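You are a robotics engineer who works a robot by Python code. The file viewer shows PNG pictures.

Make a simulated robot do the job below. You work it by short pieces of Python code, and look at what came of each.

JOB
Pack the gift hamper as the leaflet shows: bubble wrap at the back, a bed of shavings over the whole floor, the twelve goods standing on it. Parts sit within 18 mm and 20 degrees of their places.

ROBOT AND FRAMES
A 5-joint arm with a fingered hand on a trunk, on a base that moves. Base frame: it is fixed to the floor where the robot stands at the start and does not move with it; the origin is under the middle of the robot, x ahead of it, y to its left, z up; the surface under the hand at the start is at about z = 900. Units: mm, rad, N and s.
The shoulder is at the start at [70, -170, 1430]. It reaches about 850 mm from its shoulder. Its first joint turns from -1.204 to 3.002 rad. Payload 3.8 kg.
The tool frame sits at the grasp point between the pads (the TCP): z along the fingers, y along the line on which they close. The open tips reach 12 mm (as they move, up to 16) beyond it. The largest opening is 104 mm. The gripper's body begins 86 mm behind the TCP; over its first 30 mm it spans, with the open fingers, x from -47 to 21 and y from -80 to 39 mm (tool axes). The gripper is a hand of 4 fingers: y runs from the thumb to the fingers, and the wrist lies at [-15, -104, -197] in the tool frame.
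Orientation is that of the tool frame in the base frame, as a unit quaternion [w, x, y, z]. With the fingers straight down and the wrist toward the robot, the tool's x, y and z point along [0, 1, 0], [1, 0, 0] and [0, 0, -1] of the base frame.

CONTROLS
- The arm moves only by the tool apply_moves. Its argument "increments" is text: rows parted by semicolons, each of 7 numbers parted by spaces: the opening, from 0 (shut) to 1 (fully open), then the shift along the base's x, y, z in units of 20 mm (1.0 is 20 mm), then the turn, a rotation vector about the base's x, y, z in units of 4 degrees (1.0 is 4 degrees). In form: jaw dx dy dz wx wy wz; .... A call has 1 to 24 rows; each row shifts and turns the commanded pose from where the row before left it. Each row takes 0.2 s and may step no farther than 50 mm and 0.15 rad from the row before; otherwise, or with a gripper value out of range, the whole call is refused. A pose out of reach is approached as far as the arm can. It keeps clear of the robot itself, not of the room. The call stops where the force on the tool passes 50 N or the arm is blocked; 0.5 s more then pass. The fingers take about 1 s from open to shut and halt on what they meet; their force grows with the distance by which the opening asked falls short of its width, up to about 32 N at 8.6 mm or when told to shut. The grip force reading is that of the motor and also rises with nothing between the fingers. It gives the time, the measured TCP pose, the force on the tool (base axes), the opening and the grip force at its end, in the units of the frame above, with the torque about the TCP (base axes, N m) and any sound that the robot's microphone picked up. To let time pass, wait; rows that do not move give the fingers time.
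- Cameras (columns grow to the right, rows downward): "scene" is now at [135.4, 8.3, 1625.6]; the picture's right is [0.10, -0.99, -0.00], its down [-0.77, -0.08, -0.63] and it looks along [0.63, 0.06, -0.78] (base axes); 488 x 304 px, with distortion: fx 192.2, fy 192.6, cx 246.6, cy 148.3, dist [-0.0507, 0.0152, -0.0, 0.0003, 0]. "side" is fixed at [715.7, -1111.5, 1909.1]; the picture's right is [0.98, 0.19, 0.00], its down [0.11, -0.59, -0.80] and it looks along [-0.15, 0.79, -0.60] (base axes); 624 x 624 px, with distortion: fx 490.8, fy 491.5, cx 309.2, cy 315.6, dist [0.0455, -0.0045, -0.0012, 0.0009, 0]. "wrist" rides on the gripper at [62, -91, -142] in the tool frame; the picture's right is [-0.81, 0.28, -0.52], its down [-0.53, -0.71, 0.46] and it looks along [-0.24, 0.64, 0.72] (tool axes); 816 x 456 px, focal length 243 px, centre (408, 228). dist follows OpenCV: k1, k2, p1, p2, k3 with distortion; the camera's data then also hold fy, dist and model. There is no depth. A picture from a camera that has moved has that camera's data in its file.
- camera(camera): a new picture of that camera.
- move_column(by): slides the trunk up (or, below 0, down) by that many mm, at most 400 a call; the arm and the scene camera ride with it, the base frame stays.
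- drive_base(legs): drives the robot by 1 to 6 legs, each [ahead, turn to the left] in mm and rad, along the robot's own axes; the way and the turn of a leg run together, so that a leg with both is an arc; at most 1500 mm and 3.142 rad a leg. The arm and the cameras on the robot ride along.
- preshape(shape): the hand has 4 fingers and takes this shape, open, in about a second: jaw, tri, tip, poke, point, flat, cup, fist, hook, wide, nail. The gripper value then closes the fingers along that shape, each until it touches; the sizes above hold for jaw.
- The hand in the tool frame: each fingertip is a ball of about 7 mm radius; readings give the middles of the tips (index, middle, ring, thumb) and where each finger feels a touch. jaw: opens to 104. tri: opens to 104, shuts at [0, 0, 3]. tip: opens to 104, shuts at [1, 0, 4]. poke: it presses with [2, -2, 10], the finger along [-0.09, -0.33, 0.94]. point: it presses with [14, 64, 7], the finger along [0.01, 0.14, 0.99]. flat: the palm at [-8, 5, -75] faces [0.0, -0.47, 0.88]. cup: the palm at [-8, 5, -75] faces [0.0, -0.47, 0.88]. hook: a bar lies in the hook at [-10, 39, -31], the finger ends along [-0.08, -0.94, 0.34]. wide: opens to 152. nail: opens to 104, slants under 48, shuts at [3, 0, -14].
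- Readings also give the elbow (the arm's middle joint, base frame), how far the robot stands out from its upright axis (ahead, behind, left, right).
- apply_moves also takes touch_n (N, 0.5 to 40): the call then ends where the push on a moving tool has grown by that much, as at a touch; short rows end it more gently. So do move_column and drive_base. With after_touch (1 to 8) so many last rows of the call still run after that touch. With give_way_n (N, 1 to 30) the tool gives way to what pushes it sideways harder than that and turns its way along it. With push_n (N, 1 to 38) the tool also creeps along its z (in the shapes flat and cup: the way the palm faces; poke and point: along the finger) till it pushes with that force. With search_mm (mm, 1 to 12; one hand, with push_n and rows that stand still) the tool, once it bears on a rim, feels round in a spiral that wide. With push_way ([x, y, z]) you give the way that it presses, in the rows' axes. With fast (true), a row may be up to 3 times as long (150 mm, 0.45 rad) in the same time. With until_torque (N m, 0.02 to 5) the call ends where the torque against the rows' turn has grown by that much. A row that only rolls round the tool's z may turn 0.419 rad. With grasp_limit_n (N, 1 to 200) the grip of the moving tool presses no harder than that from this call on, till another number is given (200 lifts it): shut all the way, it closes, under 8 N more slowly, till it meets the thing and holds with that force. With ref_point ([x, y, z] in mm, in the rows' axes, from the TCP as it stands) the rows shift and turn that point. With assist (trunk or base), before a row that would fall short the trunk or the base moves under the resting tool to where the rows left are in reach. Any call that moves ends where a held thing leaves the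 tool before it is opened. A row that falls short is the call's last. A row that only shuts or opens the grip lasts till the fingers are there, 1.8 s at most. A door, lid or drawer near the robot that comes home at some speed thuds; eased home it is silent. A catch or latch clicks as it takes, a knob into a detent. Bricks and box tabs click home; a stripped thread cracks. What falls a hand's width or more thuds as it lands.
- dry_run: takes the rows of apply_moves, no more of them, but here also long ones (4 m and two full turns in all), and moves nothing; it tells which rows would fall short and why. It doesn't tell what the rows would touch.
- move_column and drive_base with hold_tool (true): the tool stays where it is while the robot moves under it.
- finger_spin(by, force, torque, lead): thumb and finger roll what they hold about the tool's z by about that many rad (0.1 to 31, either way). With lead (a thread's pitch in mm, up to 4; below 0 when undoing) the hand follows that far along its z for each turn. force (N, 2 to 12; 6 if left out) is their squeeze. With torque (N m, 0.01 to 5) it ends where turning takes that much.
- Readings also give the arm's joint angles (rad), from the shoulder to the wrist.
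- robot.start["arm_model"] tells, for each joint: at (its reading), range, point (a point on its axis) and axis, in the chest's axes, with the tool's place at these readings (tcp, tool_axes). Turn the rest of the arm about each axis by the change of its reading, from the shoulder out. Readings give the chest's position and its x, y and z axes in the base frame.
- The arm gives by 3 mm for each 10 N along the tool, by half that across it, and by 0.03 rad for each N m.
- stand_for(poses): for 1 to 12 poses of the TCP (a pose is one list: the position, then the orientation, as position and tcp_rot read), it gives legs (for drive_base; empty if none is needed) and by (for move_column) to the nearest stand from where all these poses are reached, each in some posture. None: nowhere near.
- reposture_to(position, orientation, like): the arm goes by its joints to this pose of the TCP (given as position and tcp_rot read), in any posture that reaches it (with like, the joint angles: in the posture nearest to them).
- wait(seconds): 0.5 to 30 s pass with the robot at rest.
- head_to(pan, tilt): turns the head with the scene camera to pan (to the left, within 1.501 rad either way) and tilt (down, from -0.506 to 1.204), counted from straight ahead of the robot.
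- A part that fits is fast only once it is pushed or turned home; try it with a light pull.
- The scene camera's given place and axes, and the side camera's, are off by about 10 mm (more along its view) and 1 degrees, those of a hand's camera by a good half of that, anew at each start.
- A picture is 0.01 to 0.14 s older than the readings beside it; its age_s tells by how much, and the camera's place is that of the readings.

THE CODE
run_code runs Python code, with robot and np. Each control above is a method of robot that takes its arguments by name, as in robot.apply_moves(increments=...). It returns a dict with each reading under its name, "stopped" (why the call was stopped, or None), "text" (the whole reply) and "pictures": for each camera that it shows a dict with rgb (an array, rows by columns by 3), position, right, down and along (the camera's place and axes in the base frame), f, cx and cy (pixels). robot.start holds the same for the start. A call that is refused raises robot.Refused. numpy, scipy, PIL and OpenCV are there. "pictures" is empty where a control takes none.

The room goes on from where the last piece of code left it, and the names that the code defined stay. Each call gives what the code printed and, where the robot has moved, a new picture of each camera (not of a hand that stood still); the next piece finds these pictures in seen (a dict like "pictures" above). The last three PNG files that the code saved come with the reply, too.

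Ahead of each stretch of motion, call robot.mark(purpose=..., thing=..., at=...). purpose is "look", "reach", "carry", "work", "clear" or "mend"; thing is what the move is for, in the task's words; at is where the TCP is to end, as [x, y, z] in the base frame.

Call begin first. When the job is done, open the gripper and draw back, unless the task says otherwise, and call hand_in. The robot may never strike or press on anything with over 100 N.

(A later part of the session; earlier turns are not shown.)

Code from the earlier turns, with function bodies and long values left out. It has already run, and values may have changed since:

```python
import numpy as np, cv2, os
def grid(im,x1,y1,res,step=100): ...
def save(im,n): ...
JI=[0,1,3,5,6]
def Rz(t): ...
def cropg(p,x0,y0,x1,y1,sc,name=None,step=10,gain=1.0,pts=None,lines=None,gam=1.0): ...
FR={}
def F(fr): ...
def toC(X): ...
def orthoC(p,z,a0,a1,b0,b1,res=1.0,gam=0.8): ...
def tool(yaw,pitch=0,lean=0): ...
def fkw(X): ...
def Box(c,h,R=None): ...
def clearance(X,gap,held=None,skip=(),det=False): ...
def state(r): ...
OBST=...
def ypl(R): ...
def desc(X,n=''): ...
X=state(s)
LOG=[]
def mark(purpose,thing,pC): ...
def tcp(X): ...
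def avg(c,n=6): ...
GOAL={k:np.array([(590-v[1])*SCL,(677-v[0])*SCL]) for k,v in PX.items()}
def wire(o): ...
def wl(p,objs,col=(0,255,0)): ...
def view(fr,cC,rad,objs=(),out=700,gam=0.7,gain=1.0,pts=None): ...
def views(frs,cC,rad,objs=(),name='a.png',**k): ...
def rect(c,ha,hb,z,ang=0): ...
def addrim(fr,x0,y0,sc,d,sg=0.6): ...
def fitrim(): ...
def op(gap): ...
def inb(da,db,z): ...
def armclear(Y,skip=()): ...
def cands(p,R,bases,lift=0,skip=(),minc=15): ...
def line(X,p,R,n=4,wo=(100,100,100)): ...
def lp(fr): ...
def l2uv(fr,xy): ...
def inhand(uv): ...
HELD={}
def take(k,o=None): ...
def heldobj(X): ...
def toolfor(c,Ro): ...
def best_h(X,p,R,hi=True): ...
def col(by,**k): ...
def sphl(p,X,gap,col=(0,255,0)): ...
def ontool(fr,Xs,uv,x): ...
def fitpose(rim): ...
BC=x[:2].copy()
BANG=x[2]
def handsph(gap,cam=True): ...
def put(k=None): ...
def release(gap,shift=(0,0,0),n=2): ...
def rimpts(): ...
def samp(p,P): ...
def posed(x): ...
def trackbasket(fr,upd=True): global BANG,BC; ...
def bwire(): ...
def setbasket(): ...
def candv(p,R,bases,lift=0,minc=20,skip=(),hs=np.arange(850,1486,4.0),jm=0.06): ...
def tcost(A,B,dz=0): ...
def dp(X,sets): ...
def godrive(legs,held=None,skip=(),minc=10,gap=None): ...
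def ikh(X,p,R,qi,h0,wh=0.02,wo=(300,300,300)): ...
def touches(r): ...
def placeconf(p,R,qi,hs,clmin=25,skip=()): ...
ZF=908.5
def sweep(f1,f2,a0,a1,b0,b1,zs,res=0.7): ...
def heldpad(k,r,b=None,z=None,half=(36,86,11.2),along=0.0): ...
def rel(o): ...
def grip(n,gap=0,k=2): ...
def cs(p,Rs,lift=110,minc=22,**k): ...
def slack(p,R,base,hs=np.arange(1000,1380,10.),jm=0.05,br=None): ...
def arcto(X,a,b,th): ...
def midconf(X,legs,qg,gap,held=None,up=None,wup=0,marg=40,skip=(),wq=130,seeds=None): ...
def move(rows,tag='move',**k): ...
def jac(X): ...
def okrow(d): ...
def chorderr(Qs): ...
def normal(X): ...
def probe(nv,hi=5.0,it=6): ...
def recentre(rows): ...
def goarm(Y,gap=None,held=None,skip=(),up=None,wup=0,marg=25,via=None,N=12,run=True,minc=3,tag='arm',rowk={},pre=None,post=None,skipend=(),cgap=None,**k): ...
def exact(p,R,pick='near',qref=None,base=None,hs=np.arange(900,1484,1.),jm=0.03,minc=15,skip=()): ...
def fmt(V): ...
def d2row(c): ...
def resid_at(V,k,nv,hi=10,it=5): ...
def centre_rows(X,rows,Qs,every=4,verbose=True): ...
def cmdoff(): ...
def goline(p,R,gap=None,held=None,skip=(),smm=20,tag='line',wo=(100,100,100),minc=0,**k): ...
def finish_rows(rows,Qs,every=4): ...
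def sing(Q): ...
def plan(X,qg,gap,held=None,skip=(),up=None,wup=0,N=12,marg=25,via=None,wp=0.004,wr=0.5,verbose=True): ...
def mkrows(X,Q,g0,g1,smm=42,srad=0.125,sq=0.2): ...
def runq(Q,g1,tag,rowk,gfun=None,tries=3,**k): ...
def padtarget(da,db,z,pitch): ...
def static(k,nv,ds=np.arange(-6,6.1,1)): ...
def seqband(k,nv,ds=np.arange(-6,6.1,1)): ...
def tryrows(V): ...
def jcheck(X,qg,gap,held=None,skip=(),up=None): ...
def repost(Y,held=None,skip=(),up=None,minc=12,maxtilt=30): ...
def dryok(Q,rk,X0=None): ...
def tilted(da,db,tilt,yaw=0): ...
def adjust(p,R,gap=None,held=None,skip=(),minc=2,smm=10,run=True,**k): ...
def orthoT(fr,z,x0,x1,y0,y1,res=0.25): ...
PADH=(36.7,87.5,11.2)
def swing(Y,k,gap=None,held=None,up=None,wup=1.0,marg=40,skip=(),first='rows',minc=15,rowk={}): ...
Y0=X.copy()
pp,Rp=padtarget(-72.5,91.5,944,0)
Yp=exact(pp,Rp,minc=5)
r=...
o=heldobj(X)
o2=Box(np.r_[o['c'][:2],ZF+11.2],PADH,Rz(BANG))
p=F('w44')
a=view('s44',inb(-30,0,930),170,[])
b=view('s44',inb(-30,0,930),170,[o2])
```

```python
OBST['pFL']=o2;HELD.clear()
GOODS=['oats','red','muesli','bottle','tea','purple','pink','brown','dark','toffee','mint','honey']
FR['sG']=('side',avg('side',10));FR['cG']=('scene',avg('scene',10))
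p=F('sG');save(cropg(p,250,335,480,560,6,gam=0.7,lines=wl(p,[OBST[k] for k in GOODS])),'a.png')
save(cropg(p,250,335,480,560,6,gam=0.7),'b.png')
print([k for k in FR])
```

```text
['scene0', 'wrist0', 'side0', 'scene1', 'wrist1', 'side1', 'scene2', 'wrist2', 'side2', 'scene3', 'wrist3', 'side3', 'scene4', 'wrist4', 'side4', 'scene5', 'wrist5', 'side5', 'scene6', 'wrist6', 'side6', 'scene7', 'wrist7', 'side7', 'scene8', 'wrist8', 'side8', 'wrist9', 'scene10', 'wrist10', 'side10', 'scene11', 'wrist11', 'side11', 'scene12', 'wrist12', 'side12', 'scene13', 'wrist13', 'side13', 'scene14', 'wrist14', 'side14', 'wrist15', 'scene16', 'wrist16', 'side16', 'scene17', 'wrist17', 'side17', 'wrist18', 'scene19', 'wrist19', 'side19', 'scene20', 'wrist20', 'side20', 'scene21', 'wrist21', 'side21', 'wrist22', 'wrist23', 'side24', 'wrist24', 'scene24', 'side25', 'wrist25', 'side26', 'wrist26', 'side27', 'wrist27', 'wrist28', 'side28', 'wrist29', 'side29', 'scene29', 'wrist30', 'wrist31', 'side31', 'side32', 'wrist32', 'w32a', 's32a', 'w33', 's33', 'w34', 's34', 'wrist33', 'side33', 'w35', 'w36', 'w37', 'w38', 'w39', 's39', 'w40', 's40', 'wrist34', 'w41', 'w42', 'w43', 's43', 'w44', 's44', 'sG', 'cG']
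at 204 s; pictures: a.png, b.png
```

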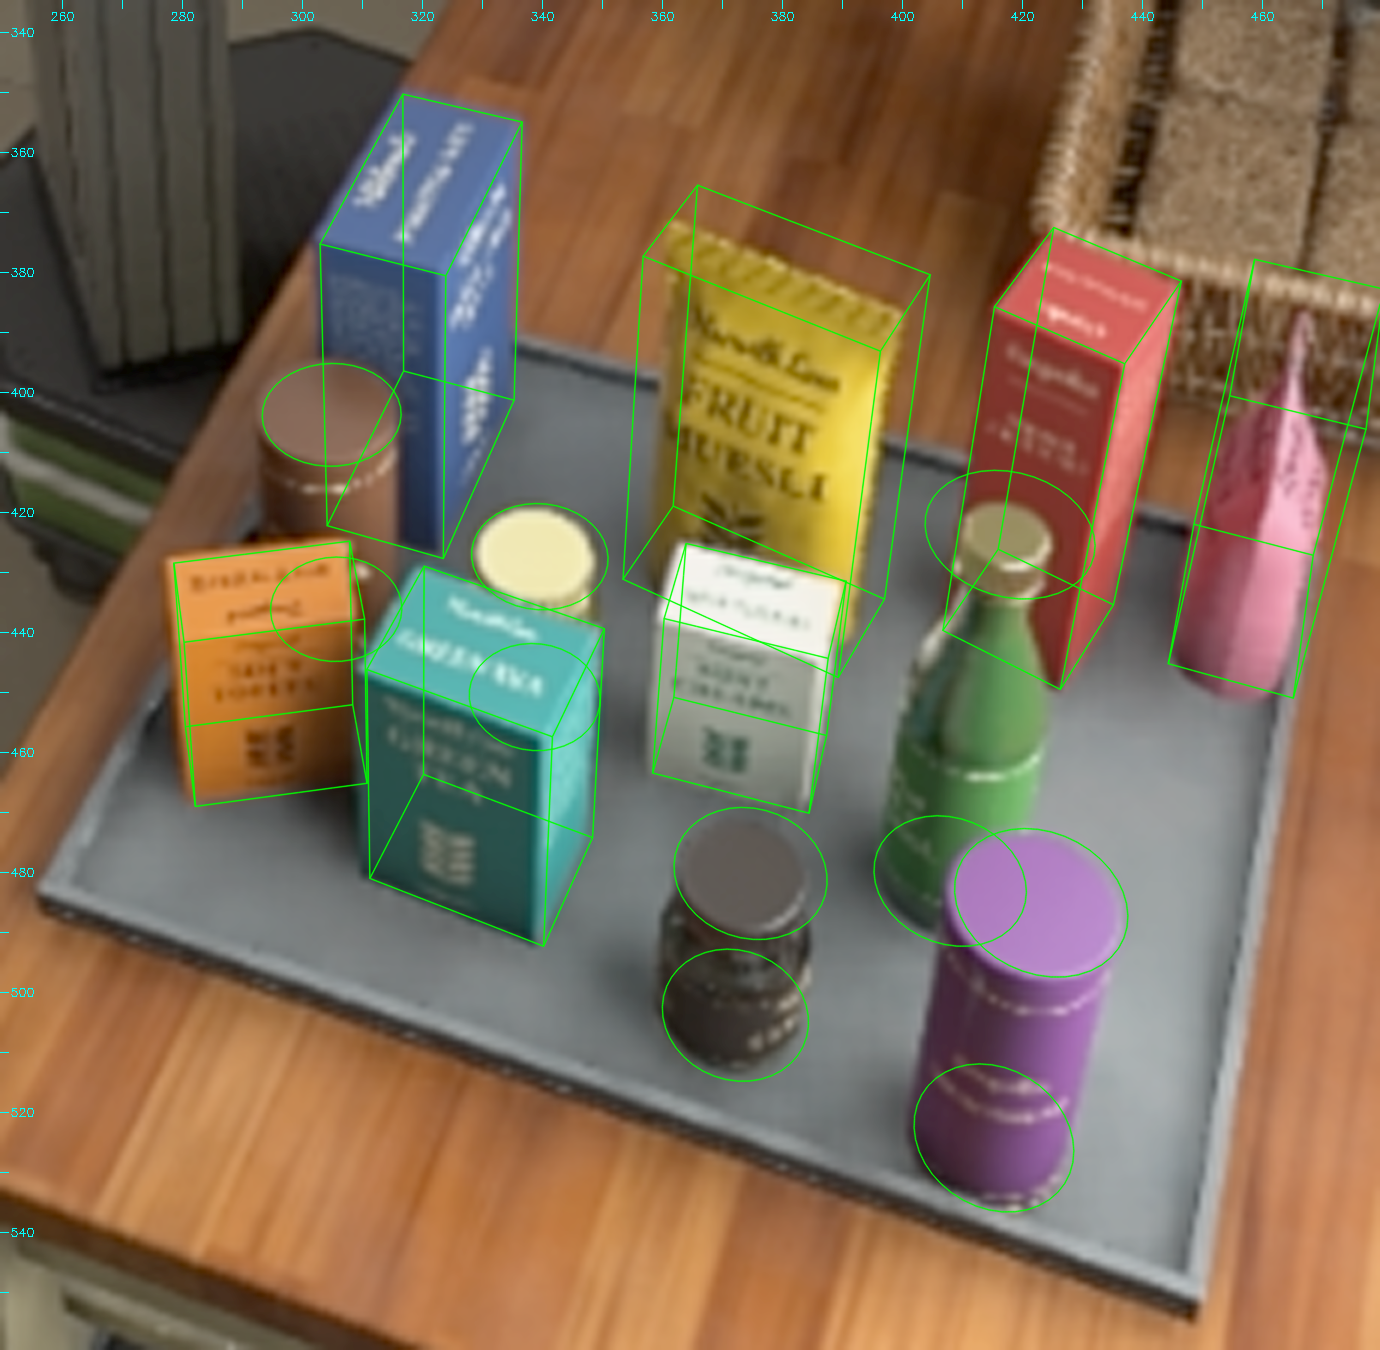

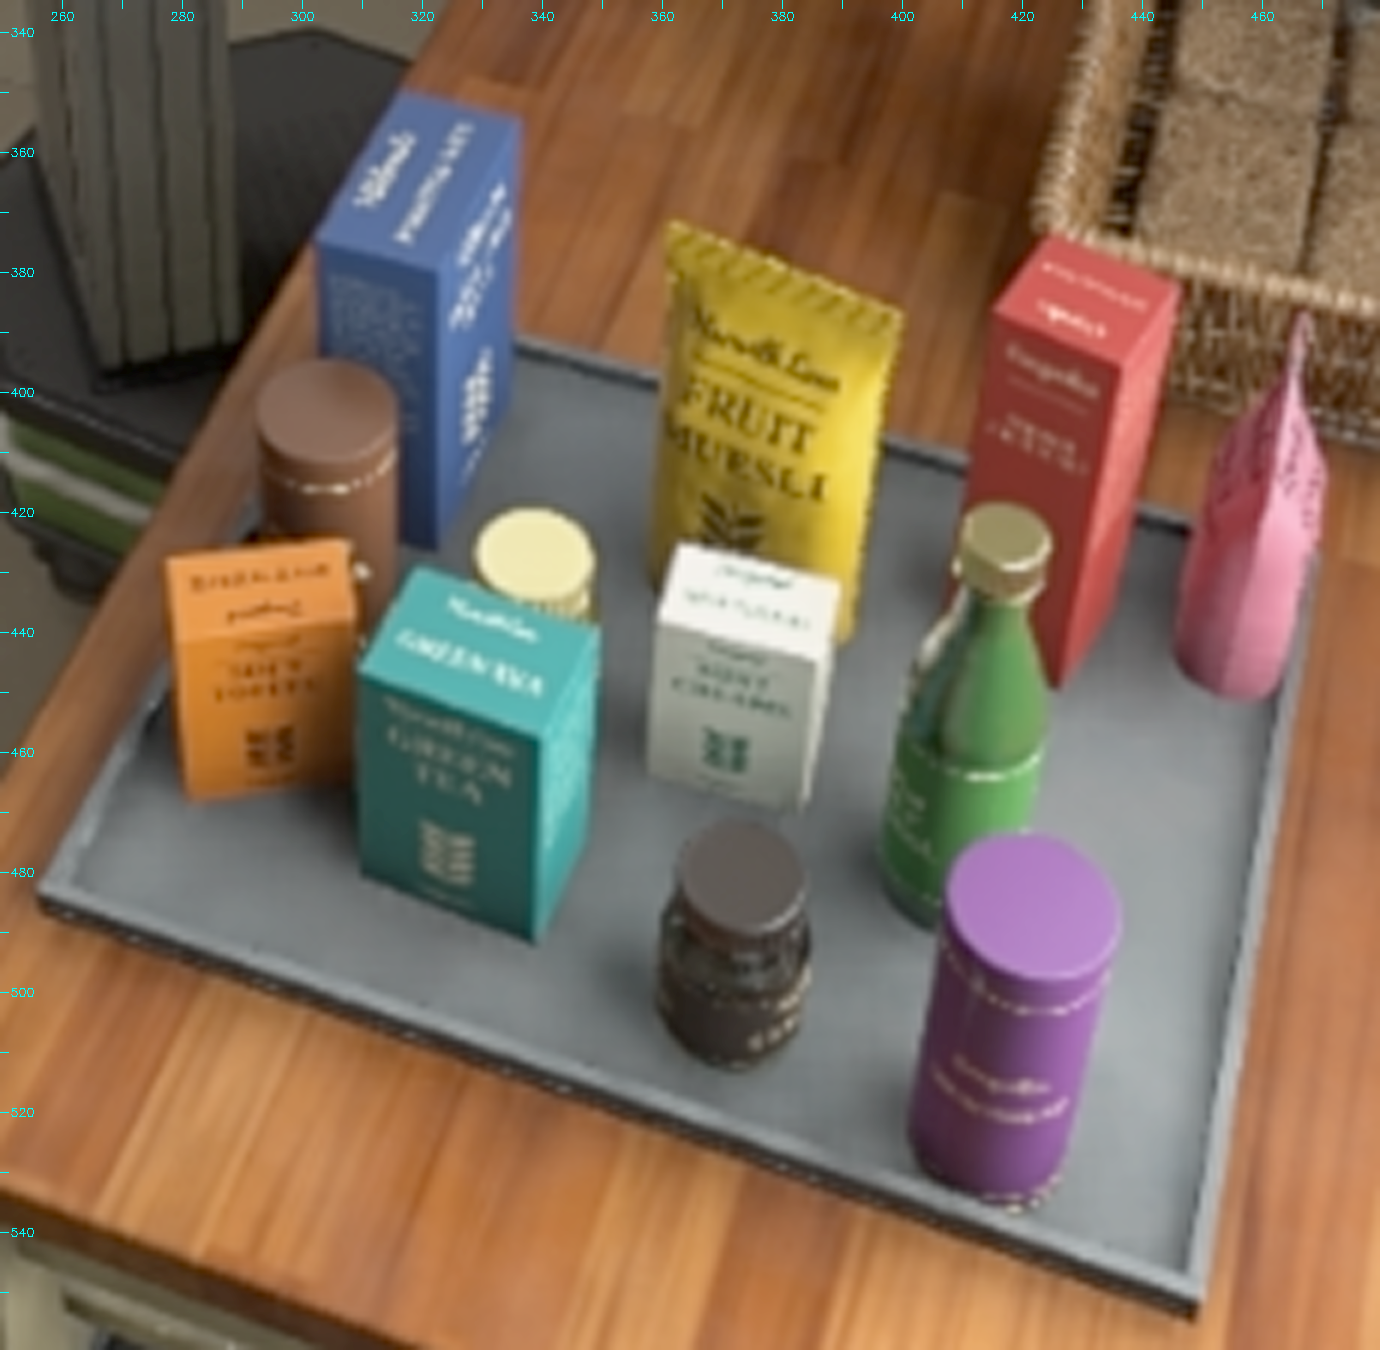

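```python
ZB=968.;ZM=931.
TOP={k:OBST[k]['c'][2]+OBST[k]['h'][2] for k in GOODS};HT={k:TOP[k]-907 for k in GOODS}
print({k:round(v) for k,v in HT.items()})
ROW={k:i//4 for i,k in enumerate(GOODS)}
DA={0:83,1:0,2:-75}
DEP=dict(oats=32,red=32,muesli=50,bottle=15,tea=30,purple=30,pink=45,brown=30,dark=25,toffee=25,mint=25,honey=25)
PYAW=dict(oats=[0],red=[-15,75],muesli=[79],tea=[86],pink=[0],toffee=[119,-61],mint=[93,-87])
def ppick(k): return np.r_[OBST[k]['c'][:2],TOP[k]-DEP[k]]
def pplace(k): return inb(DA[ROW[k]],GOAL[k][1],(ZB if ROW[k]==0 else ZM)+HT[k]-DEP[k])
bs=np.arange(-500,901,20.);ths=np.arange(0,141,10.)
BASES=np.array([[203,b,np.radians(t)] for b in bs for t in ths])
def summ(S):
    out=[]
    for t in ths:
        m=np.abs(np.degrees(S[:,2])-t)<1
        if m.any():
            b=np.unique(S[m,1]);seg=np.split(b,np.where(np.diff(b)>21)[0]+1)
            out.append('%d:'%t+','.join('%d..%d'%(s[0],s[-1]) for s in seg))
    return ' '.join(out)
import time;t0=time.time()
for k in GOODS[:4]:
    for pit in (0,15,25):
        S=candv(pplace(k),tool(0.8,pit),BASES,lift=70,minc=15);S=S[S[:,6]>0.35] if len(S) else S
        print(k,'place',pit,summ(S))
        for yw in PYAW.get(k,[0,45,90]):
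            S=candv(ppick(k),tool(yw,pit),BASES,lift=125,minc=15);print('    pick',yw,summ(S))
print(time.time()-t0)
```

```text
{'oats': 168, 'red': 189, 'muesli': 190, 'bottle': 198, 'tea': 125, 'purple': 139, 'pink': 158, 'brown': 118, 'dark': 86, 'toffee': 100, 'mint': 94, 'honey': 86}
oats place 0 30:400..480 40:320..540 50:260..580 60:180..580 70:140..540 80:120..400,500..540 90:120..240,360..480 100:220..400
    pick 0 0:600..640 10:600..600 20:600..600 30:600..600
oats place 15 10:500..500 20:460..540 30:400..580,640..720 40:340..740 50:260..720 60:200..700 70:120..580,680..680 80:60..400,520..640 90:20..220,340..580 100:0..60,180..520 110:40..440 120:140..360
    pick 0 0:640..660 10:600..640 20:640..640 30:600..600
oats place 25 10:500..520 20:460..560,640..680 30:400..760 40:360..780 50:280..760 60:220..720 70:140..580,620..620,700..720 80:80..400,580..660 90:0..220,380..580 100:-40..80,200..500 110:0..440 120:40..360 130:140..280
    pick 0 0:620..660 10:580..620 20:620..620 30:600..600
red place 0 30:320..380 40:240..440 50:160..480 60:100..500 70:60..480 80:40..320,400..440 90:40..180,280..400 100:100..320
    pick -15 0:360..360 10:360..420 20:340..460 30:360..460 40:360..480 50:360..360,420..460 60:340..440 70:300..400 80:260..360 90:220..300 100:160..240 110:100..140
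    pick 75 30:-40..260 40:-180..-80,260..280 50:-300..-200 60:-420..-320 70:-500..-420 80:-500..-500 130:-500..-500
red place 15 10:420..420 20:380..440 30:320..500,560..620 40:240..640 50:180..640 60:100..600 70:40..480,580..600 80:-20..340,380..380,440..560 90:-60..180,300..500 100:-80..0,120..420 110:-40..340 120:60..260
    pick -15 0:360..500 10:340..540 20:420..560 30:420..520 40:-60..-60,400..500 50:-140..-140,340..340,380..380,440..500 60:-220..-220,360..460 70:280..400 80:-400..-400,240..340 90:200..260 100:140..180 110:80..120
    pick 75 30:0..220 40:-160..-40,240..240 50:-280..-180 60:-420..-300 70:-500..-400 80:-500..-500
red place 25 10:420..440 20:380..460,560..600 30:320..660 40:260..700 50:200..680 60:140..640 70:60..500,620..620 80:-20..360,480..580 90:-80..140,300..500 100:-120..-40,80..420 110:-60..340 120:-40..260 130:60..200
    pick -15 0:340..500 10:240..560 20:220..280,480..500,560..580 30:60..80,480..560 40:-20..0,460..560 50:-100..-80,500..520 60:-180..-160,380..460 70:-260..-260,300..400 80:-360..-360,260..320 90:-460..-460,220..240 100:160..160 110:80..100 120:0..40
    pick 75 30:20..180 40:-140..-60,160..200 50:-280..-200 60:-400..-300 70:-500..-420 130:-480..-480
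muesli place 0 30:240..280 40:160..340 50:80..380 60:20..400 70:-40..380 80:-60..240,340..360 90:-40..100,180..300 100:40..220
    pick 79 10:140..320 20:-20..80,120..140,320..360 30:-140..-60,360..360 40:-240..-180 50:-340..-280 60:-440..-380 70:-500..-480
muesli place 15 20:280..360 30:220..400,460..540 40:160..560 50:80..540 60:20..520 70:-60..400,500..500 80:-120..220,360..460 90:-160..40,180..180,220..400 100:-160..-120,0..340 110:-120..260 120:-40..180
    pick 79 20:0..320 30:-140..-20,320..320 40:-240..-160 50:-340..-260 60:-460..-360 70:-500..-440
muesli place 25 10:340..340 20:280..380,460..500 30:240..580 40:180..600 50:120..580 60:40..560 70:-40..420,520..540 80:-100..-80,-40..220,380..480 90:-160..-160,-80..20,60..60,160..160,200..400 100:-200..-140,40..340 110:-160..260 120:-120..180 130:-20..100
    pick 79 20:0..280 30:-140..0,260..260 40:-240..-180 50:-340..-300 60:-460..-380 70:-500..-480,-440..-440
bottle place 0 30:160..180 40:60..260 50:0..300 60:-60..300 70:-120..300 80:-140..120,220..260 90:-140..0,80..200 100:-60..120
    pick 0 0:240..260 10:240..320 20:320..340 30:300..300,340..340 40:300..300 50:280..300 60:240..280 70:200..240 80:160..180 90:100..100 100:40..40
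    pick 45 20:-100..200 30:-220..-180,220..220 50:-500..-480 60:180..180 70:140..140 140:-500..-460
    pick 90 30:-120..100 40:-280..-140,100..100 50:-400..-280 60:-500..-460,-420..-420
bottle place 15 10:240..240 20:200..260 30:140..320,380..440 40:80..460 50:0..400,440..460 60:-60..420 70:-140..-60,-20..320,400..420 80:-200..-100,-40..160,280..380 90:-240..-40,120..320 100:-260..-180,-80..240 110:-200..160 120:-120..80
    pick 0 0:160..280 10:40..360 20:340..380 30:-220..-220 40:-280..-280,340..340 50:-340..-340,320..340 60:-420..-420,280..280 70:220..220 80:140..140
    pick 45 20:-100..200 30:-260..-140,220..220 40:-360..-260 50:-460..-380,200..200 130:-420..-420
    pick 90 40:-240..-60,0..60 50:-380..-220,40..40 60:-500..-400
bottle place 25 10:240..260 20:200..280,380..420 30:160..480 40:100..520 50:20..40,80..480 60:-40..-40,40..480 70:-120..-120,20..360,440..460 80:-180..-180,-20..180,280..400 90:-240..-240,-60..0,160..320 100:-300..-240,-80..-80,-40..240 110:-240..-220,-140..160 120:-200..100 130:-100..20
    pick 0 0:140..260 10:-100..-100,20..360 20:-140..-140,-80..40,360..360,400..400 30:-200..-180 40:-260..-220,360..360 50:-320..-280,320..340 60:-400..-360,280..280 70:-480..-460,200..200 80:120..120 90:40..40
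    pick 45 20:-80..200 30:-260..-140,200..200 40:-380..-260 50:-480..-360 60:-500..-460 130:-460..-460
    pick 90 40:-220..20 50:-360..-200,0..0 60:-480..-420
3.3125338554382324
at 204 s; pictures: none, as the robot has not moved
```

```python
def sdf(P,o):
    L=(P-o['c'])@o['R'];h=o['h']
    if o['k']=='c': d=np.stack([np.hypot(L[...,0],L[...,1])-h[0],np.abs(L[...,2])-h[2]],-1)
    else: d=np.abs(L)-h
    return np.linalg.norm(np.maximum(d,0),axis=-1)+np.minimum(d.max(-1),0)
def handclear(p,R,gap,objs):
    S=handsph(gap);S=np.vstack([S,[[-15,-104,-197,45]]]);W=p+S[:,:3]@R.T
    best=(999,None)
    for k,o in objs.items():
        d=sdf(W,o)-S[:,3];i=d.argmin()
        if d[i]<best[0]: best=(round(float(d[i]),1),k,int(i))
    return best
SHAPE=dict(oats=(27,49.6),red=(26.5,26.5),muesli=(24,49),bottle=(28,28),tea=(26.3,36.3),purple=(27.5,27.5),pink=(23,40),brown=(27.5,27.5),dark=(26.5,26.5),toffee=(19.4,34.7),mint=(19.4,31.6),honey=(26.5,26.5))
YAW0=dict(oats=0,red=-15,muesli=79,tea=86,pink=0,toffee=119,mint=93)   # direction of the thin side on the tray
CYL=('bottle','purple','brown','dark','honey')
def parts(k,xy,z0,yaw):
    """collision parts of a good standing at xy on z0; yaw = direction of its thin side"""
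    ha,hb=SHAPE[k];H=HT[k];R=Rz(np.radians(yaw));mk=lambda kind,a,b,za,zb:dict(k=kind,c=np.r_[xy,z0+(za+zb)/2],h=np.array([a,b,(zb-za)/2]),R=R)
    if k=='bottle': return {k:mk('c',ha,ha,0,H-55),k+'#t':mk('c',17,17,H-55,H)}
    if k in('muesli','pink'): return {k:mk('b',ha,hb,0,H-50),k+'#t':mk('b',ha*0.55,hb,H-50,H)}
    if k in('dark','honey'): return {k:mk('c',ha,ha,0,H-16),k+'#t':mk('c',23.5,23.5,H-16,H)}
    return {k:mk('c' if k in CYL else 'b',ha,hb,0,H)}
POS={k:OBST[k]['c'][:2].copy() for k in GOODS}
DA={0:83,1:1,2:-78}
def atgoal(k): return parts(k,inb(DA[ROW[k]],GOAL[k][1],0)[:2],ZB if ROW[k]==0 else ZM,np.degrees(BANG))
def ontray(k): return parts(k,POS[k],907,YAW0.get(k,0))
STAT={k:o for k,o in OBST.items() if k not in GOODS}
def width(k,long=False):
    if k=='bottle': return 33
    if k in('muesli','pink'): return 36
    return 2*SHAPE[k][1 if long else 0]
DEP=dict(oats=32,red=32,muesli=58,bottle=12,tea=28,purple=28,pink=58,brown=28,dark=28,toffee=25,mint=25,honey=28)
def gp(k,c,R): return c+R@np.array([8 if k in CYL+('red',) else 3,0,-3])   # TCP so that the tips hold the middle
for row in (1,2):
  for order in (GOODS[4*row:4*row+4],GOODS[4*row:4*row+4][::-1]):
    print('order',order)
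    for i,k in enumerate(order):
        objs=dict(STAT)
        for j in GOODS[:4*row]+order[:i]: objs.update(atgoal(j))
        for pit in (0,10,20):
            out=[]
            for yw in ([-90,-60,-45,-30,0,30,45,60,90] if k in CYL else ([0] if k=='pink' else [-90,0,90])):
                R=tool(yw+0.8,pit);w=width(k,abs(yw)==90 and k not in CYL)
                g=(w+14.6)/np.cos(np.radians(pit))-15.4+8
                out.append('%d:%s'%(yw,handclear(gp(k,pplace(k),R),R,g,objs)[0]))
            print('  ',k,pit,' '.join(out))
```

```text
order ['tea', 'purple', 'pink', 'brown']
   tea 0 -90:28.8 0:-9.5 90:11.0
   tea 10 -90:24.4 0:-2.7 90:5.2
   tea 20 -90:20.1 0:-0.3 90:3.6
   purple 0 -90:0.1 -60:1.4 -45:-2.5 -30:-8.3 0:-9.6 30:-7.8 45:-5.6 60:-10.8 90:-11.7
   purple 10 -90:-2.8 -60:-1.1 -45:2.6 -30:-2.2 0:-2.9 30:-3.0 45:-4.1 60:-6.3 90:-7.1
   purple 20 -90:-6.9 -60:-5.0 -45:-0.4 -30:0.0 0:-0.5 30:-0.5 45:2.4 60:0.8 90:1.8
   pink 0 0:-2.1
   pink 10 0:5.0
   pink 20 0:9.1
   brown 0 -90:-13.5 -60:-4.3 -45:3.4 -30:-8.0 0:-11.0 30:-6.3 45:-4.8 60:-13.2 90:-18.9
   brown 10 -90:-23.3 -60:-8.0 -45:1.8 -30:-2.9 0:-4.4 30:-2.6 45:-5.7 60:-10.2 90:-12.0
   brown 20 -90:-19.6 -60:-8.7 -45:-0.5 -30:-1.0 0:-2.0 30:-0.6 45:-0.7 60:-9.4 90:-10.1
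order ['brown', 'pink', 'purple', 'tea']
   brown 0 -90:-13.5 -60:17.0 -45:3.6 -30:-8.0 0:-11.0 30:-6.3 45:3.0 60:6.0 90:18.4
   brown 10 -90:-23.3 -60:17.2 -45:5.4 -30:-2.9 0:-4.4 30:-2.6 45:5.7 60:9.3 90:15.3
   brown 20 -90:-16.2 -60:17.4 -45:7.0 -30:-1.0 0:-2.0 30:-0.6 45:7.0 60:11.0 90:15.7
   pink 0 0:-2.1
   pink 10 0:5.0
   pink 20 0:9.1
   purple 0 -90:-10.5 -60:-8.7 -45:-2.5 -30:-8.3 0:-9.6 30:-7.8 45:-3.4 60:3.0 90:4.1
   purple 10 -90:-3.8 -60:-3.9 -45:1.1 -30:-2.2 0:-2.9 30:-3.0 45:0.6 60:6.3 90:-5.8
   purple 20 -90:-6.9 -60:-1.4 -45:2.3 -30:0.0 0:-0.5 30:-0.5 45:2.4 60:7.7 90:-13.5
   tea 0 -90:-10.8 0:-9.5 90:0.0
   tea 10 -90:-5.5 0:-2.7 90:-6.0
   tea 20 -90:-3.2 0:-0.3 90:-14.4
order ['dark', 'toffee', 'mint', 'honey']
   dark 0 -90:21.9 -60:4.1 -45:-4.9 -30:-10.6 0:-11.9 30:-10.2 45:-6.3 60:1.2 90:8.2
   dark 10 -90:17.5 -60:7.7 -45:0.2 -30:-4.5 0:-5.1 30:-5.3 45:-2.1 60:4.3 90:11.6
   dark 20 -90:10.4 -60:9.5 -45:2.2 -30:-2.3 0:-2.7 30:-2.8 45:-0.0 60:5.7 90:15.4
   toffee 0 -90:7.6 0:-9.1 90:-0.8
   toffee 10 -90:4.2 0:-2.0 90:1.7
   toffee 20 -90:-1.1 0:1.4 90:9.8
   mint 0 -90:10.0 0:-4.9 90:-0.6
   mint 10 -90:4.5 0:3.8 90:1.6
   mint 20 -90:-5.3 0:5.7 90:4.0
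   honey 0 -90:7.4 -60:8.1 -45:5.4 -30:-7.4 0:-12.9 30:-10.3 45:-0.8 60:-6.3 90:-7.0
   honey 10 -90:0.7 -60:2.4 -45:6.2 -30:-3.4 0:-6.1 30:-6.0 45:1.0 60:-1.1 90:-1.8
   honey 20 -90:-11.8 -60:-7.5 -45:7.2 -30:-1.5 0:-3.7 30:-3.7 45:2.3 60:1.1 90:0.6
order ['honey', 'mint', 'toffee', 'dark']
   honey 0 -90:7.8 -60:8.1 -45:5.4 -30:-7.4 0:-12.9 30:-10.3 45:-0.8 60:9.3 90:21.5
   honey 10 -90:5.1 -60:11.4 -45:6.2 -30:-3.4 0:-6.1 30:-6.0 45:1.0 60:11.5 90:17.0
   honey 20 -90:-11.8 -60:15.9 -45:7.7 -30:-1.5 0:-3.7 30:-3.7 45:2.3 60:11.6 90:10.0
   mint 0 -90:1.1 0:-4.9 90:11.7
   mint 10 -90:4.1 0:3.8 90:7.6
   mint 20 -90:8.4 0:5.7 90:1.2
   toffee 0 -90:1.4 0:-9.1 90:10.0
   toffee 10 -90:2.9 0:-2.0 90:7.0
   toffee 20 -90:6.7 0:1.4 90:0.4
   dark 0 -90:-12.9 -60:-11.7 -45:-6.8 -30:-10.6 0:-11.9 30:-10.2 45:-6.3 60:1.2 90:2.5
   dark 10 -90:-6.7 -60:-6.8 -45:-3.6 -30:-4.5 0:-5.1 30:-5.3 45:-2.1 60:4.3 90:-6.8
   dark 20 -90:-4.2 -60:-4.3 -45:-1.5 -30:-2.3 0:-2.7 30:-2.8 45:-0.0 60:5.7 90:-16.6
at 204 s; pictures: none, as the robot has not moved
```

```python
DA={0:82,1:-1,2:-76}
DB={k:GOAL[k][1] for k in GOODS};DB.update(tea=133,purple=43,pink=-50,dark=138,toffee=47)
def pplace(k): return inb(DA[ROW[k]]-(3 if k=='pink' else 0),DB[k],(ZB if ROW[k]==0 else ZM)+HT[k]-DEP[k])
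def atgoal(k): return parts(k,pplace(k)[:2],ZB if ROW[k]==0 else ZM,np.degrees(BANG))
def ppick(k): return np.r_[POS[k],907+HT[k]-DEP[k]]
ORDER=['oats','red','muesli','bottle','brown','pink','purple','tea','honey','mint','toffee','dark']
def opts(k,order=ORDER,verbose=True):
    i=order.index(k);placed=dict(STAT);left={}
    for j in order[:i]: placed.update(atgoal(j))
    for j in order[i+1:]: left.update(ontray(j))
    out=[]
    for pit in (0,10):
        for long in ((False,) if k in CYL+('muesli','pink','red','oats') else (False,True)):
            w=width(k,long);g=(w+14.6)/np.cos(np.radians(pit))-15.4
            if k in CYL: yp=list(range(-60,121,15));yq=[-60,-45,-30,-15,0,15,30,45,60,75,90,105] 
            elif k=='red': yp=[-15,75];yq=[-90,0,90]
            elif long: yp=[YAW0[k]-90,YAW0[k]+90];yq=[90,-90]
            else: yp=[YAW0[k],YAW0[k]-180];yq=[0]
            P=[(y,handclear(gp(k,ppick(k),tool(y,pit)),tool(y,pit),g+20,left)[0]) for y in yp]
            Q=[(y,handclear(gp(k,pplace(k),tool(y+.8,pit)),tool(y+.8,pit),g+8,placed)[0]) for y in yq]
            if verbose: print(k,pit,long,'pick',' '.join('%d:%d'%t for t in P),'| place',' '.join('%d:%d'%t for t in Q))
            P=[t for t in P if t[1]>=4];Q=[t for t in Q if t[1]>=2]
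            if P and Q: out.append((pit,long,P,Q))
    return out
OP={k:opts(k) for k in ORDER}
```

```text
oats 0 False pick 0:40 -180:55 | place 0:92
oats 10 False pick 0:46 -180:42 | place 0:98
red 0 False pick -15:8 75:30 | place -90:-9 0:16 90:-13
red 10 False pick -15:14 75:34 | place -90:-10 0:16 90:-10
muesli 0 False pick 79:43 -101:39 | place 0:47
muesli 10 False pick 79:38 -101:45 | place 0:45
bottle 0 False pick -60:53 -45:55 -30:56 -15:59 0:65 15:72 30:80 45:82 60:75 75:68 90:63 105:59 120:57 | place -60:1 -45:4 -30:9 -15:16 0:19 15:11 30:3 45:0 60:-4 75:-5 90:-5 105:-5
bottle 10 False pick -60:61 -45:61 -30:61 -15:64 0:69 15:75 30:83 45:79 60:72 75:65 90:59 105:55 120:53 | place -60:0 -45:3 -30:9 -15:16 0:19 15:11 30:3 45:0 60:-1 75:-1 90:1 105:0
brown 0 False pick -60:-9 -45:-7 -30:0 -15:11 0:10 15:12 30:17 45:27 60:26 75:15 90:7 105:1 120:0 | place -60:17 -45:4 -30:-7 -15:-10 0:-10 15:-8 30:-5 45:3 60:7 75:14 90:19 105:17
brown 10 False pick -60:-1 -45:-4 -30:0 -15:11 0:18 15:19 30:22 45:29 60:24 75:12 90:3 105:-3 120:-6 | place -60:18 -45:6 -30:-2 -15:-3 0:-3 15:-3 30:-1 45:6 60:10 75:16 90:16 105:14
pink 0 False pick 0:163 -180:145 | place 0:1
pink 10 False pick 0:152 -180:147 | place 0:9
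purple 0 False pick -60:61 -45:51 -30:42 -15:35 0:33 15:34 30:40 45:48 60:58 75:69 90:63 105:51 120:41 | place -60:-10 -45:-1 -30:-7 -15:-9 0:-8 15:-7 30:-6 45:-2 60:4 75:6 90:2 105:2
purple 10 False pick -60:59 -45:48 -30:38 -15:31 0:28 15:30 30:36 45:45 60:56 75:67 90:66 105:55 120:46 | place -60:-5 -45:1 -30:-1 -15:-2 0:-1 15:-1 30:-2 45:1 60:7 75:-2 90:-7 105:-7
tea 0 False pick 86:9 -94:12 | place 0:-8
tea 0 True pick -4:2 176:-4 | place 90:5 -90:-5
tea 10 False pick 86:15 -94:9 | place 0:-1
tea 10 True pick -4:0 176:0 | place 90:-1 -90:0
honey 0 False pick -60:17 -45:3 -30:-7 -15:-8 0:-7 15:-8 30:-8 45:-3 60:10 75:22 90:34 105:46 120:37 | place -60:8 -45:2 -30:-10 -15:-17 0:-16 15:-14 30:-14 45:-4 60:4 75:7 90:19 105:20
honey 10 False pick -60:17 -45:3 -30:-4 -15:-7 0:-6 15:-5 30:-6 45:-2 60:10 75:22 90:33 105:44 120:36 | place -60:11 -45:3 -30:-7 -15:-11 0:-10 15:-9 30:-10 45:-2 60:8 75:10 90:17 105:16
mint 0 False pick 93:47 -87:31 | place 0:-10
mint 0 True pick 3:59 183:80 | place 90:11 -90:1
mint 10 False pick 93:42 -87:35 | place 0:-3
mint 10 True pick 3:60 183:80 | place 90:7 -90:4
toffee 0 False pick 119:154 -61:137 | place 0:-13
toffee 0 True pick 29:118 209:131 | place 90:7 -90:0
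toffee 10 False pick 119:139 -61:139 | place 0:-6
toffee 10 True pick 29:121 209:109 | place 90:5 -90:0
dark 0 False pick -60:999 -45:999 -30:999 -15:999 0:999 15:999 30:999 45:999 60:999 75:999 90:999 105:999 120:999 | place -60:-6 -45:-8 -30:-14 -15:-16 0:-15 15:-14 30:-14 45:-10 60:-2 75:4 90:5 105:5
dark 10 False pick -60:999 -45:999 -30:999 -15:999 0:999 15:999 30:999 45:999 60:999 75:999 90:999 105:999 120:999 | place -60:-1 -45:-3 -30:-8 -15:-10 0:-9 15:-9 30:-9 45:-6 60:0 75:0 90:-2 105:-3
at 204 s; pictures: none, as the robot has not moved
```

```python
import time
bs=np.arange(-540,761,20.);ths=np.arange(-30,141,2.5)
BASES=np.array([[203,b,np.radians(t)] for b in bs for t in ths])
GR=dict(oats=([0],[0]),red=([-15,75],[0]),muesli=([79],[0]),bottle=(list(range(-60,121,15)),[-30,-15,0,15]),
 brown=([-15,0,15,30,45,60,75],[60,75,90,105,-60]),pink=([0],[0]),purple=(list(range(-60,121,15)),[60,75]),tea=([-4],[90]),
 honey=([-60,60,75,90,105,120],[75,90,105,-60]),mint=([3,183],[90]),toffee=([29,209],[90]),dark=(list(range(-60,121,15)),[75,90,105]))
def cands(k,p,yws,lift,objs,bases=BASES,pit=0,lean=0,erode=True):
    global OBST
    keep=OBST;OBST=objs;out=[]
    try:
        for y in yws:
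            R=tool(y,pit,lean);S=candv(gp(k,p,R),R,bases,lift=lift,minc=15,jm=0.08)
            if len(S): S=S[(S[:,6]>0.40)&(sing(S[:,4:])>0.3)]
            if len(S) and erode:
                ky=np.c_[S[:,0]/10,S[:,1]/20,np.degrees(S[:,2])/2.5].round().astype(int);st=set(map(tuple,ky))
                ok=np.array([((a,b+1,t) in st)+((a,b-1,t) in st)+((a,b,t+1) in st)+((a,b,t-1) in st)>=4 for a,b,t in ky]);S=S[ok]
            if len(S): out.append(np.c_[S,np.full(len(S),y)])
    finally: OBST=keep
    return np.vstack(out) if out else np.zeros((0,10))
def scene_for(k,order=ORDER):
    i=order.index(k);o=dict(STAT)
    for j in order[:i]: o.update(atgoal(j))
    for j in order[i+1:]: o.update(ontray(j))
    return o
t0=time.time();SP={};SQ={}
def summ(S):
    out=[]
    for t in np.arange(-30,141,10):
        m=np.abs(np.degrees(S[:,2])-t)<1
        if m.any():
            b=np.unique(S[m,1]);seg=np.split(b,np.where(np.diff(b)>21)[0]+1)
            out.append('%d:'%t+','.join('%d..%d'%(s[0],s[-1]) for s in seg))
    return ' '.join(out)
for k in ORDER:
    o=scene_for(k)
    SP[k]=cands(k,ppick(k),GR[k][0],125,o);SQ[k]=cands(k,pplace(k),[y+0.8 for y in GR[k][1]],65 if ROW[k]==0 else 100,o)
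    print(k,len(SP[k]),len(SQ[k]),'\n   pick',summ(SP[k]),'\n   place',summ(SQ[k]))
print(time.time()-t0)
```

```text
Traceback (most recent call last):
  File "code130", line 12, in cands
    R=tool(y,pit,lean);S=candv(gp(k,p,R),R,bases,lift=lift,minc=15,jm=0.08)
                         ~~~~~^^^^^^^^^^^^^^^^^^^^^^^^^^^^^^^^^^^^^^^^^^^^^
  File "code38", line 22, in candv
    if len(out): out=out[armclear(out,skip)>=minc]
                         ~~~~~~~~^^^^^^^^^^
  File "code26", line 5, in armclear
    D,nh=clearance(Y,70,None,skip);return D[:,nh:].min(1)
         ~~~~~~~~~^^^^^^^^^^^^^^^^
  File "code128", line 2, in sdf
    L=(P-o['c'])@o['R'];h=o['h']
         ~^^^^^
IndexError: only integers, slices (`:`), ellipsis (`...`), numpy.newaxis (`None`) and integer or boolean arrays are valid indices
at 204 s; pictures: none, as the robot has not moved
```

```python
def sdf(P,o):
    if isinstance(P,dict): P,o=o,P
    L=(P-o['c'])@o['R'];h=o['h']
    if o['k']=='c': d=np.stack([np.hypot(L[...,0],L[...,1])-h[0],np.abs(L[...,2])-h[2]],-1)
    else: d=np.abs(L)-h
    return np.linalg.norm(np.maximum(d,0),axis=-1)+np.minimum(d.max(-1),0)
import types
def refs(c):
    s=set(c.co_names)
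    for k in c.co_consts:
        if isinstance(k,types.CodeType): s|=refs(k)
    return s
mine=set('parts width gp opts summ cands swing adjust tilted ppick pplace GR OP POS DA DB SHAPE STAT TOP HT ROW DEP ZB ZM CYL SP SQ T dr gs Rb Rt pw a b p sdf ORDER BASES bs ths GOODS PYAW YAW0 handclear atgoal ontray orthoT dryok QL Ym Y0 Y S W Q R o k t n r s'.split())
for k,v in list(globals().items()):
    if isinstance(v,types.FunctionType) and v.__code__.co_filename.startswith('code') and int(v.__code__.co_filename[4:])<96:
        gl={i.argval for c in [v.__code__]+[x for x in v.__code__.co_consts if isinstance(x,types.CodeType)] for i in __import__('dis').get_instructions(c) if i.opname=='LOAD_GLOBAL'}
        if gl&mine: print(k,gl&mine)
print(clearance(X[None],75,None,(),True)[:5])
```

```text
[('pML', (2, 0, 'hand5')), ('basket#N', (3, 0, 'hand15')), ('pFL', (5, 0, 'hand15')), ('basket#n', (13, 0, 'hand18')), ('counter', (34, 0, 'hand5'))]
at 204 s; pictures: none, as the robot has not moved
```

```python
def scene_for(k,order=ORDER):
    i=order.index(k);o=dict(STAT)
    for j in order[:i]: o.update(atgoal(j))
    for j in order[i+1:]: o.update(ontray(j))
    return o
def summ(S):
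    out=[]
    for t in np.arange(-30,141,10):
        m=np.abs(np.degrees(S[:,2])-t)<1
        if m.any():
            b=np.unique(S[m,1]);seg=np.split(b,np.where(np.diff(b)>21)[0]+1)
            out.append('%d:'%t+','.join('%d..%d'%(s[0],s[-1]) for s in seg))
    return ' '.join(out)
t0=time.time();SP={};SQ={}
for k in ORDER:
    o=scene_for(k)
    SP[k]=cands(k,ppick(k),GR[k][0],125,o);SQ[k]=cands(k,pplace(k),[y+0.8 for y in GR[k][1]],65 if ROW[k]==0 else 100,o)
    print(k,len(SP[k]),len(SQ[k]),'\n   pick',summ(SP[k]),'\n   place',summ(SQ[k]))
print(time.time()-t0)
```

```text
oats 37 343 
   pick -20:400..540 -10:560..600 
   place 30:420..440 40:340..500 50:280..540 60:220..560 70:160..500,540..540 80:140..360 90:140..200,380..460 100:240..360
red 230 334 
   pick -10:260..260 0:280..340 10:340..400 20:380..420 30:0..60,240..260,380..440 40:-140..-120,400..440 50:-280..-240 60:-380..-360,360..420 70:-500..-460,340..380 80:300..340 90:260..280 100:200..220 130:-520..-520 
   place 40:260..420 50:200..460 60:140..460 70:80..440 80:60..280 90:80..140,320..380 100:160..260
muesli 90 322 
   pick 10:200..300 20:20..40,340..340 30:-100..-100 40:-200..-200 50:-300..-300 60:-400..-400 70:-520..-500 
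   place 40:180..320 50:100..360 60:40..360 70:0..340 80:-40..180 90:-20..40,240..280 100:80..160
bottle 960 958 
   pick -10:240..280 0:200..340 10:100..160,200..360 20:-60..-60,-20..140,200..360 30:-100..20,80..80,260..360 40:-300..-300,-260..-260,-220..-180,260..320 50:-420..-420,-380..-380,-340..-300,320..320 60:-520..-400,240..300 70:-520..-520,200..280 80:160..240 90:120..200 100:40..80 
   place 40:100..320 50:20..360 60:-40..340 70:-80..260 80:-100..120 90:-100..-20,120..180 100:20..60
brown 573 623 
   pick -20:300..520 -10:120..560 0:20..80,380..560 10:-40..-40 70:-480..-480 
   place 40:360..540 50:20..320,400..520 60:-120..220 70:-200..80,400..440 80:-220..-60,300..380 90:-220..-60,240..300 100:-180..-180,-20..0,100..100,140..160 110:-160..-40
pink 297 667 
   pick 10:80..160 20:260..260 30:300..320 40:280..340 50:280..360 70:240..320 80:200..280 90:140..220 100:80..160 110:-20..100 120:-260..20 130:-420..-120 
   place 10:340..360 20:280..440 30:200..520 40:140..160,380..560 50:60..80,420..560 60:-20..20,420..480 70:-100..-20,520..540 80:-160..-40,400..500 90:-200..-20,300..460 100:-200..-120,160..400 110:-80..-80,-40..320 120:-140..260 130:-40..140
purple 1139 437 
   pick 0:160..180 10:40..220 20:-140..220 30:-280..220 40:-400..-20,20..20,120..120,160..220 50:-500..-260,-180..-160 60:-520..-360,100..180 70:-520..-480,60..60,100..140 80:20..40,80..120 90:20..80 100:-20..0 
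   place 40:400..460 50:180..500 60:60..360 70:-20..180 80:-40..120 90:-40..100 100:-20..20,140..200,280..280 110:40..160
tea 72 43 
   pick -10:180..360 0:320..400 10:380..400 20:380..380 
   place 60:400..400 70:240..360 80:180..220
honey 879 912 
   pick -10:480..520 0:100..320,520..540 10:-40..360,520..540 20:-120..-20,520..520 30:-220..-120 40:-300..-220,500..500 50:-380..-300,480..480 60:-480..-380,440..460 70:-520..-460,420..420 
   place 20:540..640 30:560..660 40:120..420,560..640 50:-20..320 60:-160..160,540..600 70:-260..0,200..200,520..560 80:-320..-100,500..500 90:-340..-220 100:-360..-280 110:-320..-300 120:-240..-220
mint 115 256 
   pick 0:200..380 10:80..420 20:380..400 
   place 40:280..440 50:120..440 60:0..200 70:-100..60 80:-160..-40 90:-200..-160
toffee 98 245 
   pick -10:40..360 0:0..20,340..400 
   place 40:380..540 50:220..500 60:100..260 70:0..140 80:-80..40 90:-120..-60
dark 1615 833 
   pick -20:200..220 -10:240..300 0:100..320 10:-60..340 20:-200..340 30:-300..0,40..120,260..260,300..340 40:-400..-240 50:-500..-340,240..300 60:-520..-440,220..280 70:180..240 80:140..140,180..220 90:120..120 
   place 40:380..700 50:240..600 60:120..460 70:20..280 80:-40..160 90:-80..60 100:-100..-20,80..120 110:-60..-20 120:0..40
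34.0690975189209
at 204 s; pictures: none, as the robot has not moved
```

```python
def dp2(X,sets):
    prev=np.atleast_2d(X).copy();cost=np.zeros(1);back=[]
    for S in sets:
        C=cost[:,None]+tcost(prev[:,:9],S[:,:9]);back.append(C.argmin(0));cost=C.min(0);prev=S
    i=cost.argmin();tot=cost[i];out=[]
    for S,b in zip(sets[::-1],back[::-1]): out.append(S[i]);i=b[i]
    return out[::-1],tot
def show(order,out):
    for i,k in enumerate(order):
        for nm,s in (('pick',out[2*i]),('place',out[2*i+1])):
            print('%-7s %-5s a %3d b %4d th %5.1f h %4d q %s yaw %d'%(k,nm,s[0],s[1],np.degrees(s[2]),s[3],s[4:9].round(2),s[9]))
X0=X.copy();X0[1]=680
out,tot=dp2(X0,[S for k in ORDER for S in (SP[k],SQ[k])]);print(tot);show(ORDER,out)
import itertools
res=[]
for pm in itertools.permutations(ORDER[:4]):
    od=list(pm)+ORDER[4:5];o_,t_=dp2(X0,[S for k in od for S in (SP[k],SQ[k])]);res.append((round(t_,1),pm))
print(sorted(res)[:6])
```

```text
66.19859350532447
oats    pick  a 203 b  620 th  -2.5 h 1311 q [-0.92  1.86  0.77  0.82  1.82] yaw 0
oats    place a 203 b  320 th  77.5 h 1120 q [ 1.56  1.32  0.68 -1.61  0.02] yaw 0
red     pick  a 203 b  320 th  77.5 h 1131 q [ 1.96  2.07  0.96 -1.78 -0.59] yaw -15
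red     place a 203 b  320 th  77.5 h 1143 q [ 1.64  1.43  0.64 -1.58 -0.12] yaw 0
muesli  pick  a 203 b  320 th  12.5 h 1274 q [-0.92  2.06  0.92  1.32  1.1 ] yaw 79
muesli  place a 203 b  320 th  40.0 h 1141 q [ 1.64  0.75  0.45 -1.43 -0.08] yaw 0
bottle  pick  a 203 b  320 th  40.0 h 1117 q [ 1.91  1.44  0.58 -1.63 -0.57] yaw -15
bottle  place a 203 b  320 th  40.0 h 1244 q [ 1.49  0.86  0.51 -1.39  0.11] yaw -14
brown   pick  a 203 b  320 th  -2.5 h 1337 q [-1.04  2.03  1.21  1.08  0.85] yaw 75
brown   place a 203 b  320 th  52.5 h 1300 q [-0.92  1.7   0.56  1.1   1.58] yaw 60
pink    pick  a 203 b  320 th  52.5 h 1005 q [ 1.92  1.42  0.67 -1.74 -0.6 ] yaw 0
pink    place a 203 b  320 th  90.0 h 1020 q [ 1.79  1.84  0.97 -1.87 -0.36] yaw 0
purple  pick  a 203 b   60 th  90.0 h 1036 q [ 1.51  2.3   0.57 -1.54  0.07] yaw -45
purple  place a 203 b  300 th  50.0 h 1307 q [-0.88  2.02  1.08  0.62  1.87] yaw 60
tea     pick  a 203 b  300 th  -2.5 h 1324 q [-0.93  2.03  1.31  0.25  2.05] yaw -4
tea     place a 203 b  300 th  67.5 h 1266 q [-0.9   1.84  0.63  1.19  1.51] yaw 90
honey   pick  a 203 b  300 th  15.0 h 1338 q [-1.01  1.72  0.99  1.02  1.06] yaw 60
honey   place a 203 b  300 th  42.5 h 1317 q [-0.92  1.81  1.01  0.91  1.35] yaw 75
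mint    pick  a 203 b  300 th  12.5 h 1343 q [-0.96  1.86  1.28  0.19  1.99] yaw 3
mint    place a 203 b  300 th  45.0 h 1287 q [-0.9   1.94  1.04  1.01  1.3 ] yaw 90
toffee  pick  a 203 b  300 th  -5.0 h 1330 q [-0.9   1.88  1.3   0.63  1.4 ] yaw 29
toffee  place a 203 b  300 th  52.5 h 1323 q [-0.9   1.9   1.14  0.83  1.36] yaw 90
dark    pick  a 203 b  300 th  32.5 h 1332 q [-1.04  1.47  0.57  0.53  2.17] yaw -15
dark    place a 203 b  300 th  57.5 h 1332 q [-0.88  1.9   1.34  0.43  1.65] yaw 75
[(np.float64(31.8), ('oats', 'red', 'bottle', 'muesli')), (np.float64(32.4), ('oats', 'bottle', 'red', 'muesli')), (np.float64(32.5), ('oats', 'red', 'muesli', 'bottle')), (np.float64(32.9), ('muesli', 'red', 'bottle', 'oats')), (np.float64(33.1), ('muesli', 'bottle', 'red', 'oats')), (np.float64(33.3), ('oats', 'muesli', 'red', 'bottle'))]
at 204 s; pictures: none, as the robot has not moved
```

```python
def pathinfo(A,B,n=11):
    XX=np.tile(A[:9],(n,1));XX[:,4:]=np.linspace(A[4:9],B[4:9],n);p,R,E=fkw(XX)
    for i in range(n): print(XX[i,4:].round(2),p[i].round(),ypl(R[i]).round(),'elbow',np.round(E[i]) if np.ndim(E)==2 else '', round(float(sing(XX[i,4:])),2))
pathinfo(out[0],out[1]);print();pathinfo(out[4],out[5])
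print([ (t,toC(l['position']).round().tolist(),np.round(np.array(l['joint angles'])[JI],2).tolist() if 'joint angles' in l else list(l.keys())) for t,l in LOG[:3]])
for t,l in LOG:
    if t in('grip',): print(t,l['time_s'],toC(l['position']).round(),state(l).round(2))
```

```text
[-0.92  1.86  0.77  0.82  1.82] [ 597.  -88. 1046.] [ 0. -0.  0.] elbow  0.99
[-0.67  1.8   0.77  0.58  1.64] [ 635. -157. 1130.] [ -3.  17. -16.] elbow  0.87
[-0.42  1.75  0.76  0.34  1.46] [ 637. -222. 1219.] [ -6.  31. -30.] elbow  0.7
[-0.18  1.7   0.75  0.09  1.28] [ 605. -278. 1297.] [-13.  42. -40.] elbow  0.5
[ 0.07  1.64  0.74 -0.15  1.1 ] [ 549. -320. 1350.] [-26.  51. -43.] elbow  0.26
[ 0.32  1.59  0.73 -0.39  0.92] [ 486. -345. 1372.] [-46.  55. -36.] elbow  0.02
[ 0.57  1.53  0.72 -0.63  0.74] [ 431. -351. 1365.] [-68.  51. -24.] elbow  0.24
[ 0.82  1.48  0.71 -0.88  0.56] [ 397. -340. 1340.] [-83.  41. -16.] elbow  0.48
[ 1.06  1.43  0.7  -1.12  0.38] [ 388. -312. 1312.] [-89.  28. -10.] elbow  0.69
[ 1.31  1.37  0.69 -1.36  0.2 ] [ 399. -270. 1295.] [-87.  13.  -6.] elbow  0.86
[ 1.56  1.32  0.68 -1.61  0.02] [ 420. -218. 1299.] [-79.   0.   0.] elbow  0.98

[-0.92  2.06  0.92  1.32  1.1 ] [ 751. -111. 1042.] [79. -0.  0.] elbow  1.08
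[-0.66  1.93  0.88  1.05  0.98] [ 823. -184. 1110.] [ 68.   4. -27.] elbow  1.06
[-0.41  1.8   0.83  0.77  0.86] [ 856. -274. 1185.] [ 55.  12. -48.] elbow  0.97
[-0.15  1.67  0.78  0.5   0.74] [ 851. -366. 1240.] [ 41.  23. -62.] elbow  0.8
[0.11 1.54 0.73 0.22 0.63] [ 823. -444. 1257.] [ 24.  34. -66.] elbow  0.58
[ 0.36  1.41  0.69 -0.05  0.51] [ 797. -493. 1235.] [  2.  42. -57.] elbow  0.36
[ 0.62  1.27  0.64 -0.33  0.39] [ 793. -501. 1189.] [-22.  42. -40.] elbow  0.29
[ 0.87  1.14  0.59 -0.61  0.27] [ 816. -463. 1146.] [-38.  33. -25.] elbow  0.5
[ 1.13  1.01  0.55 -0.88  0.15] [ 859. -387. 1132.] [-43.  21. -15.] elbow  0.76
[ 1.39  0.88  0.5  -1.16  0.04] [ 902. -285. 1163.] [-38.   9.  -7.] elbow  1.0
[ 1.64  0.75  0.45 -1.43 -0.08] [ 921. -174. 1237.] [-27.   0.   0.] elbow  1.18
[('drive', [580.0, 907.0, 1152.0], [-0.92, 2.44, 1.57, 0.0, 2.44]), ('head', [580.0, 908.0, 1153.0], [-0.92, 2.44, 1.57, 0.0, 2.44]), ('move', [946.0, 571.0, 1031.0], [-0.67, 1.26, 1.44, -1.23, 2.21])]
grip 15.6 [896. 772. 966.] [ 200.97  308.54    1.6  1430.8     0.7     0.78    0.37   -0.91    1.12]
grip 40.2 [901. 771. 932.] [ 202.95  205.1     1.88 1173.14    1.02    1.14    0.36   -1.23    0.91]
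grip 61.4 [805. 781. 943.] [ 203.69  204.54    1.88 1043.97    1.01    1.14    0.98   -1.87    0.92]
grip 80.2 [806. 780. 919.] [ 202.9   205.39    1.88 1036.67    0.98    1.14    0.96   -1.86    0.93]
grip 117.9 [657. 831. 942.] [ 202.93  672.96    0.8  1186.78   -0.61    2.41    2.27   -0.11    1.87]
grip 141.2 [644. 740. 945.] [ 205.02  673.56    0.67 1242.77   -0.74    2.2     2.3    -0.13    1.52]
grip 173.4 [655. 829. 922.] [ 204.23  675.1     0.82 1188.82   -0.66    2.3     2.27   -0.14    1.77]
grip 195.4 [641. 736. 921.] [ 204.11  674.42    0.64 1202.07   -0.69    2.25    2.31   -0.09    1.57]
at 204 s; pictures: none, as the robot has not moved
```

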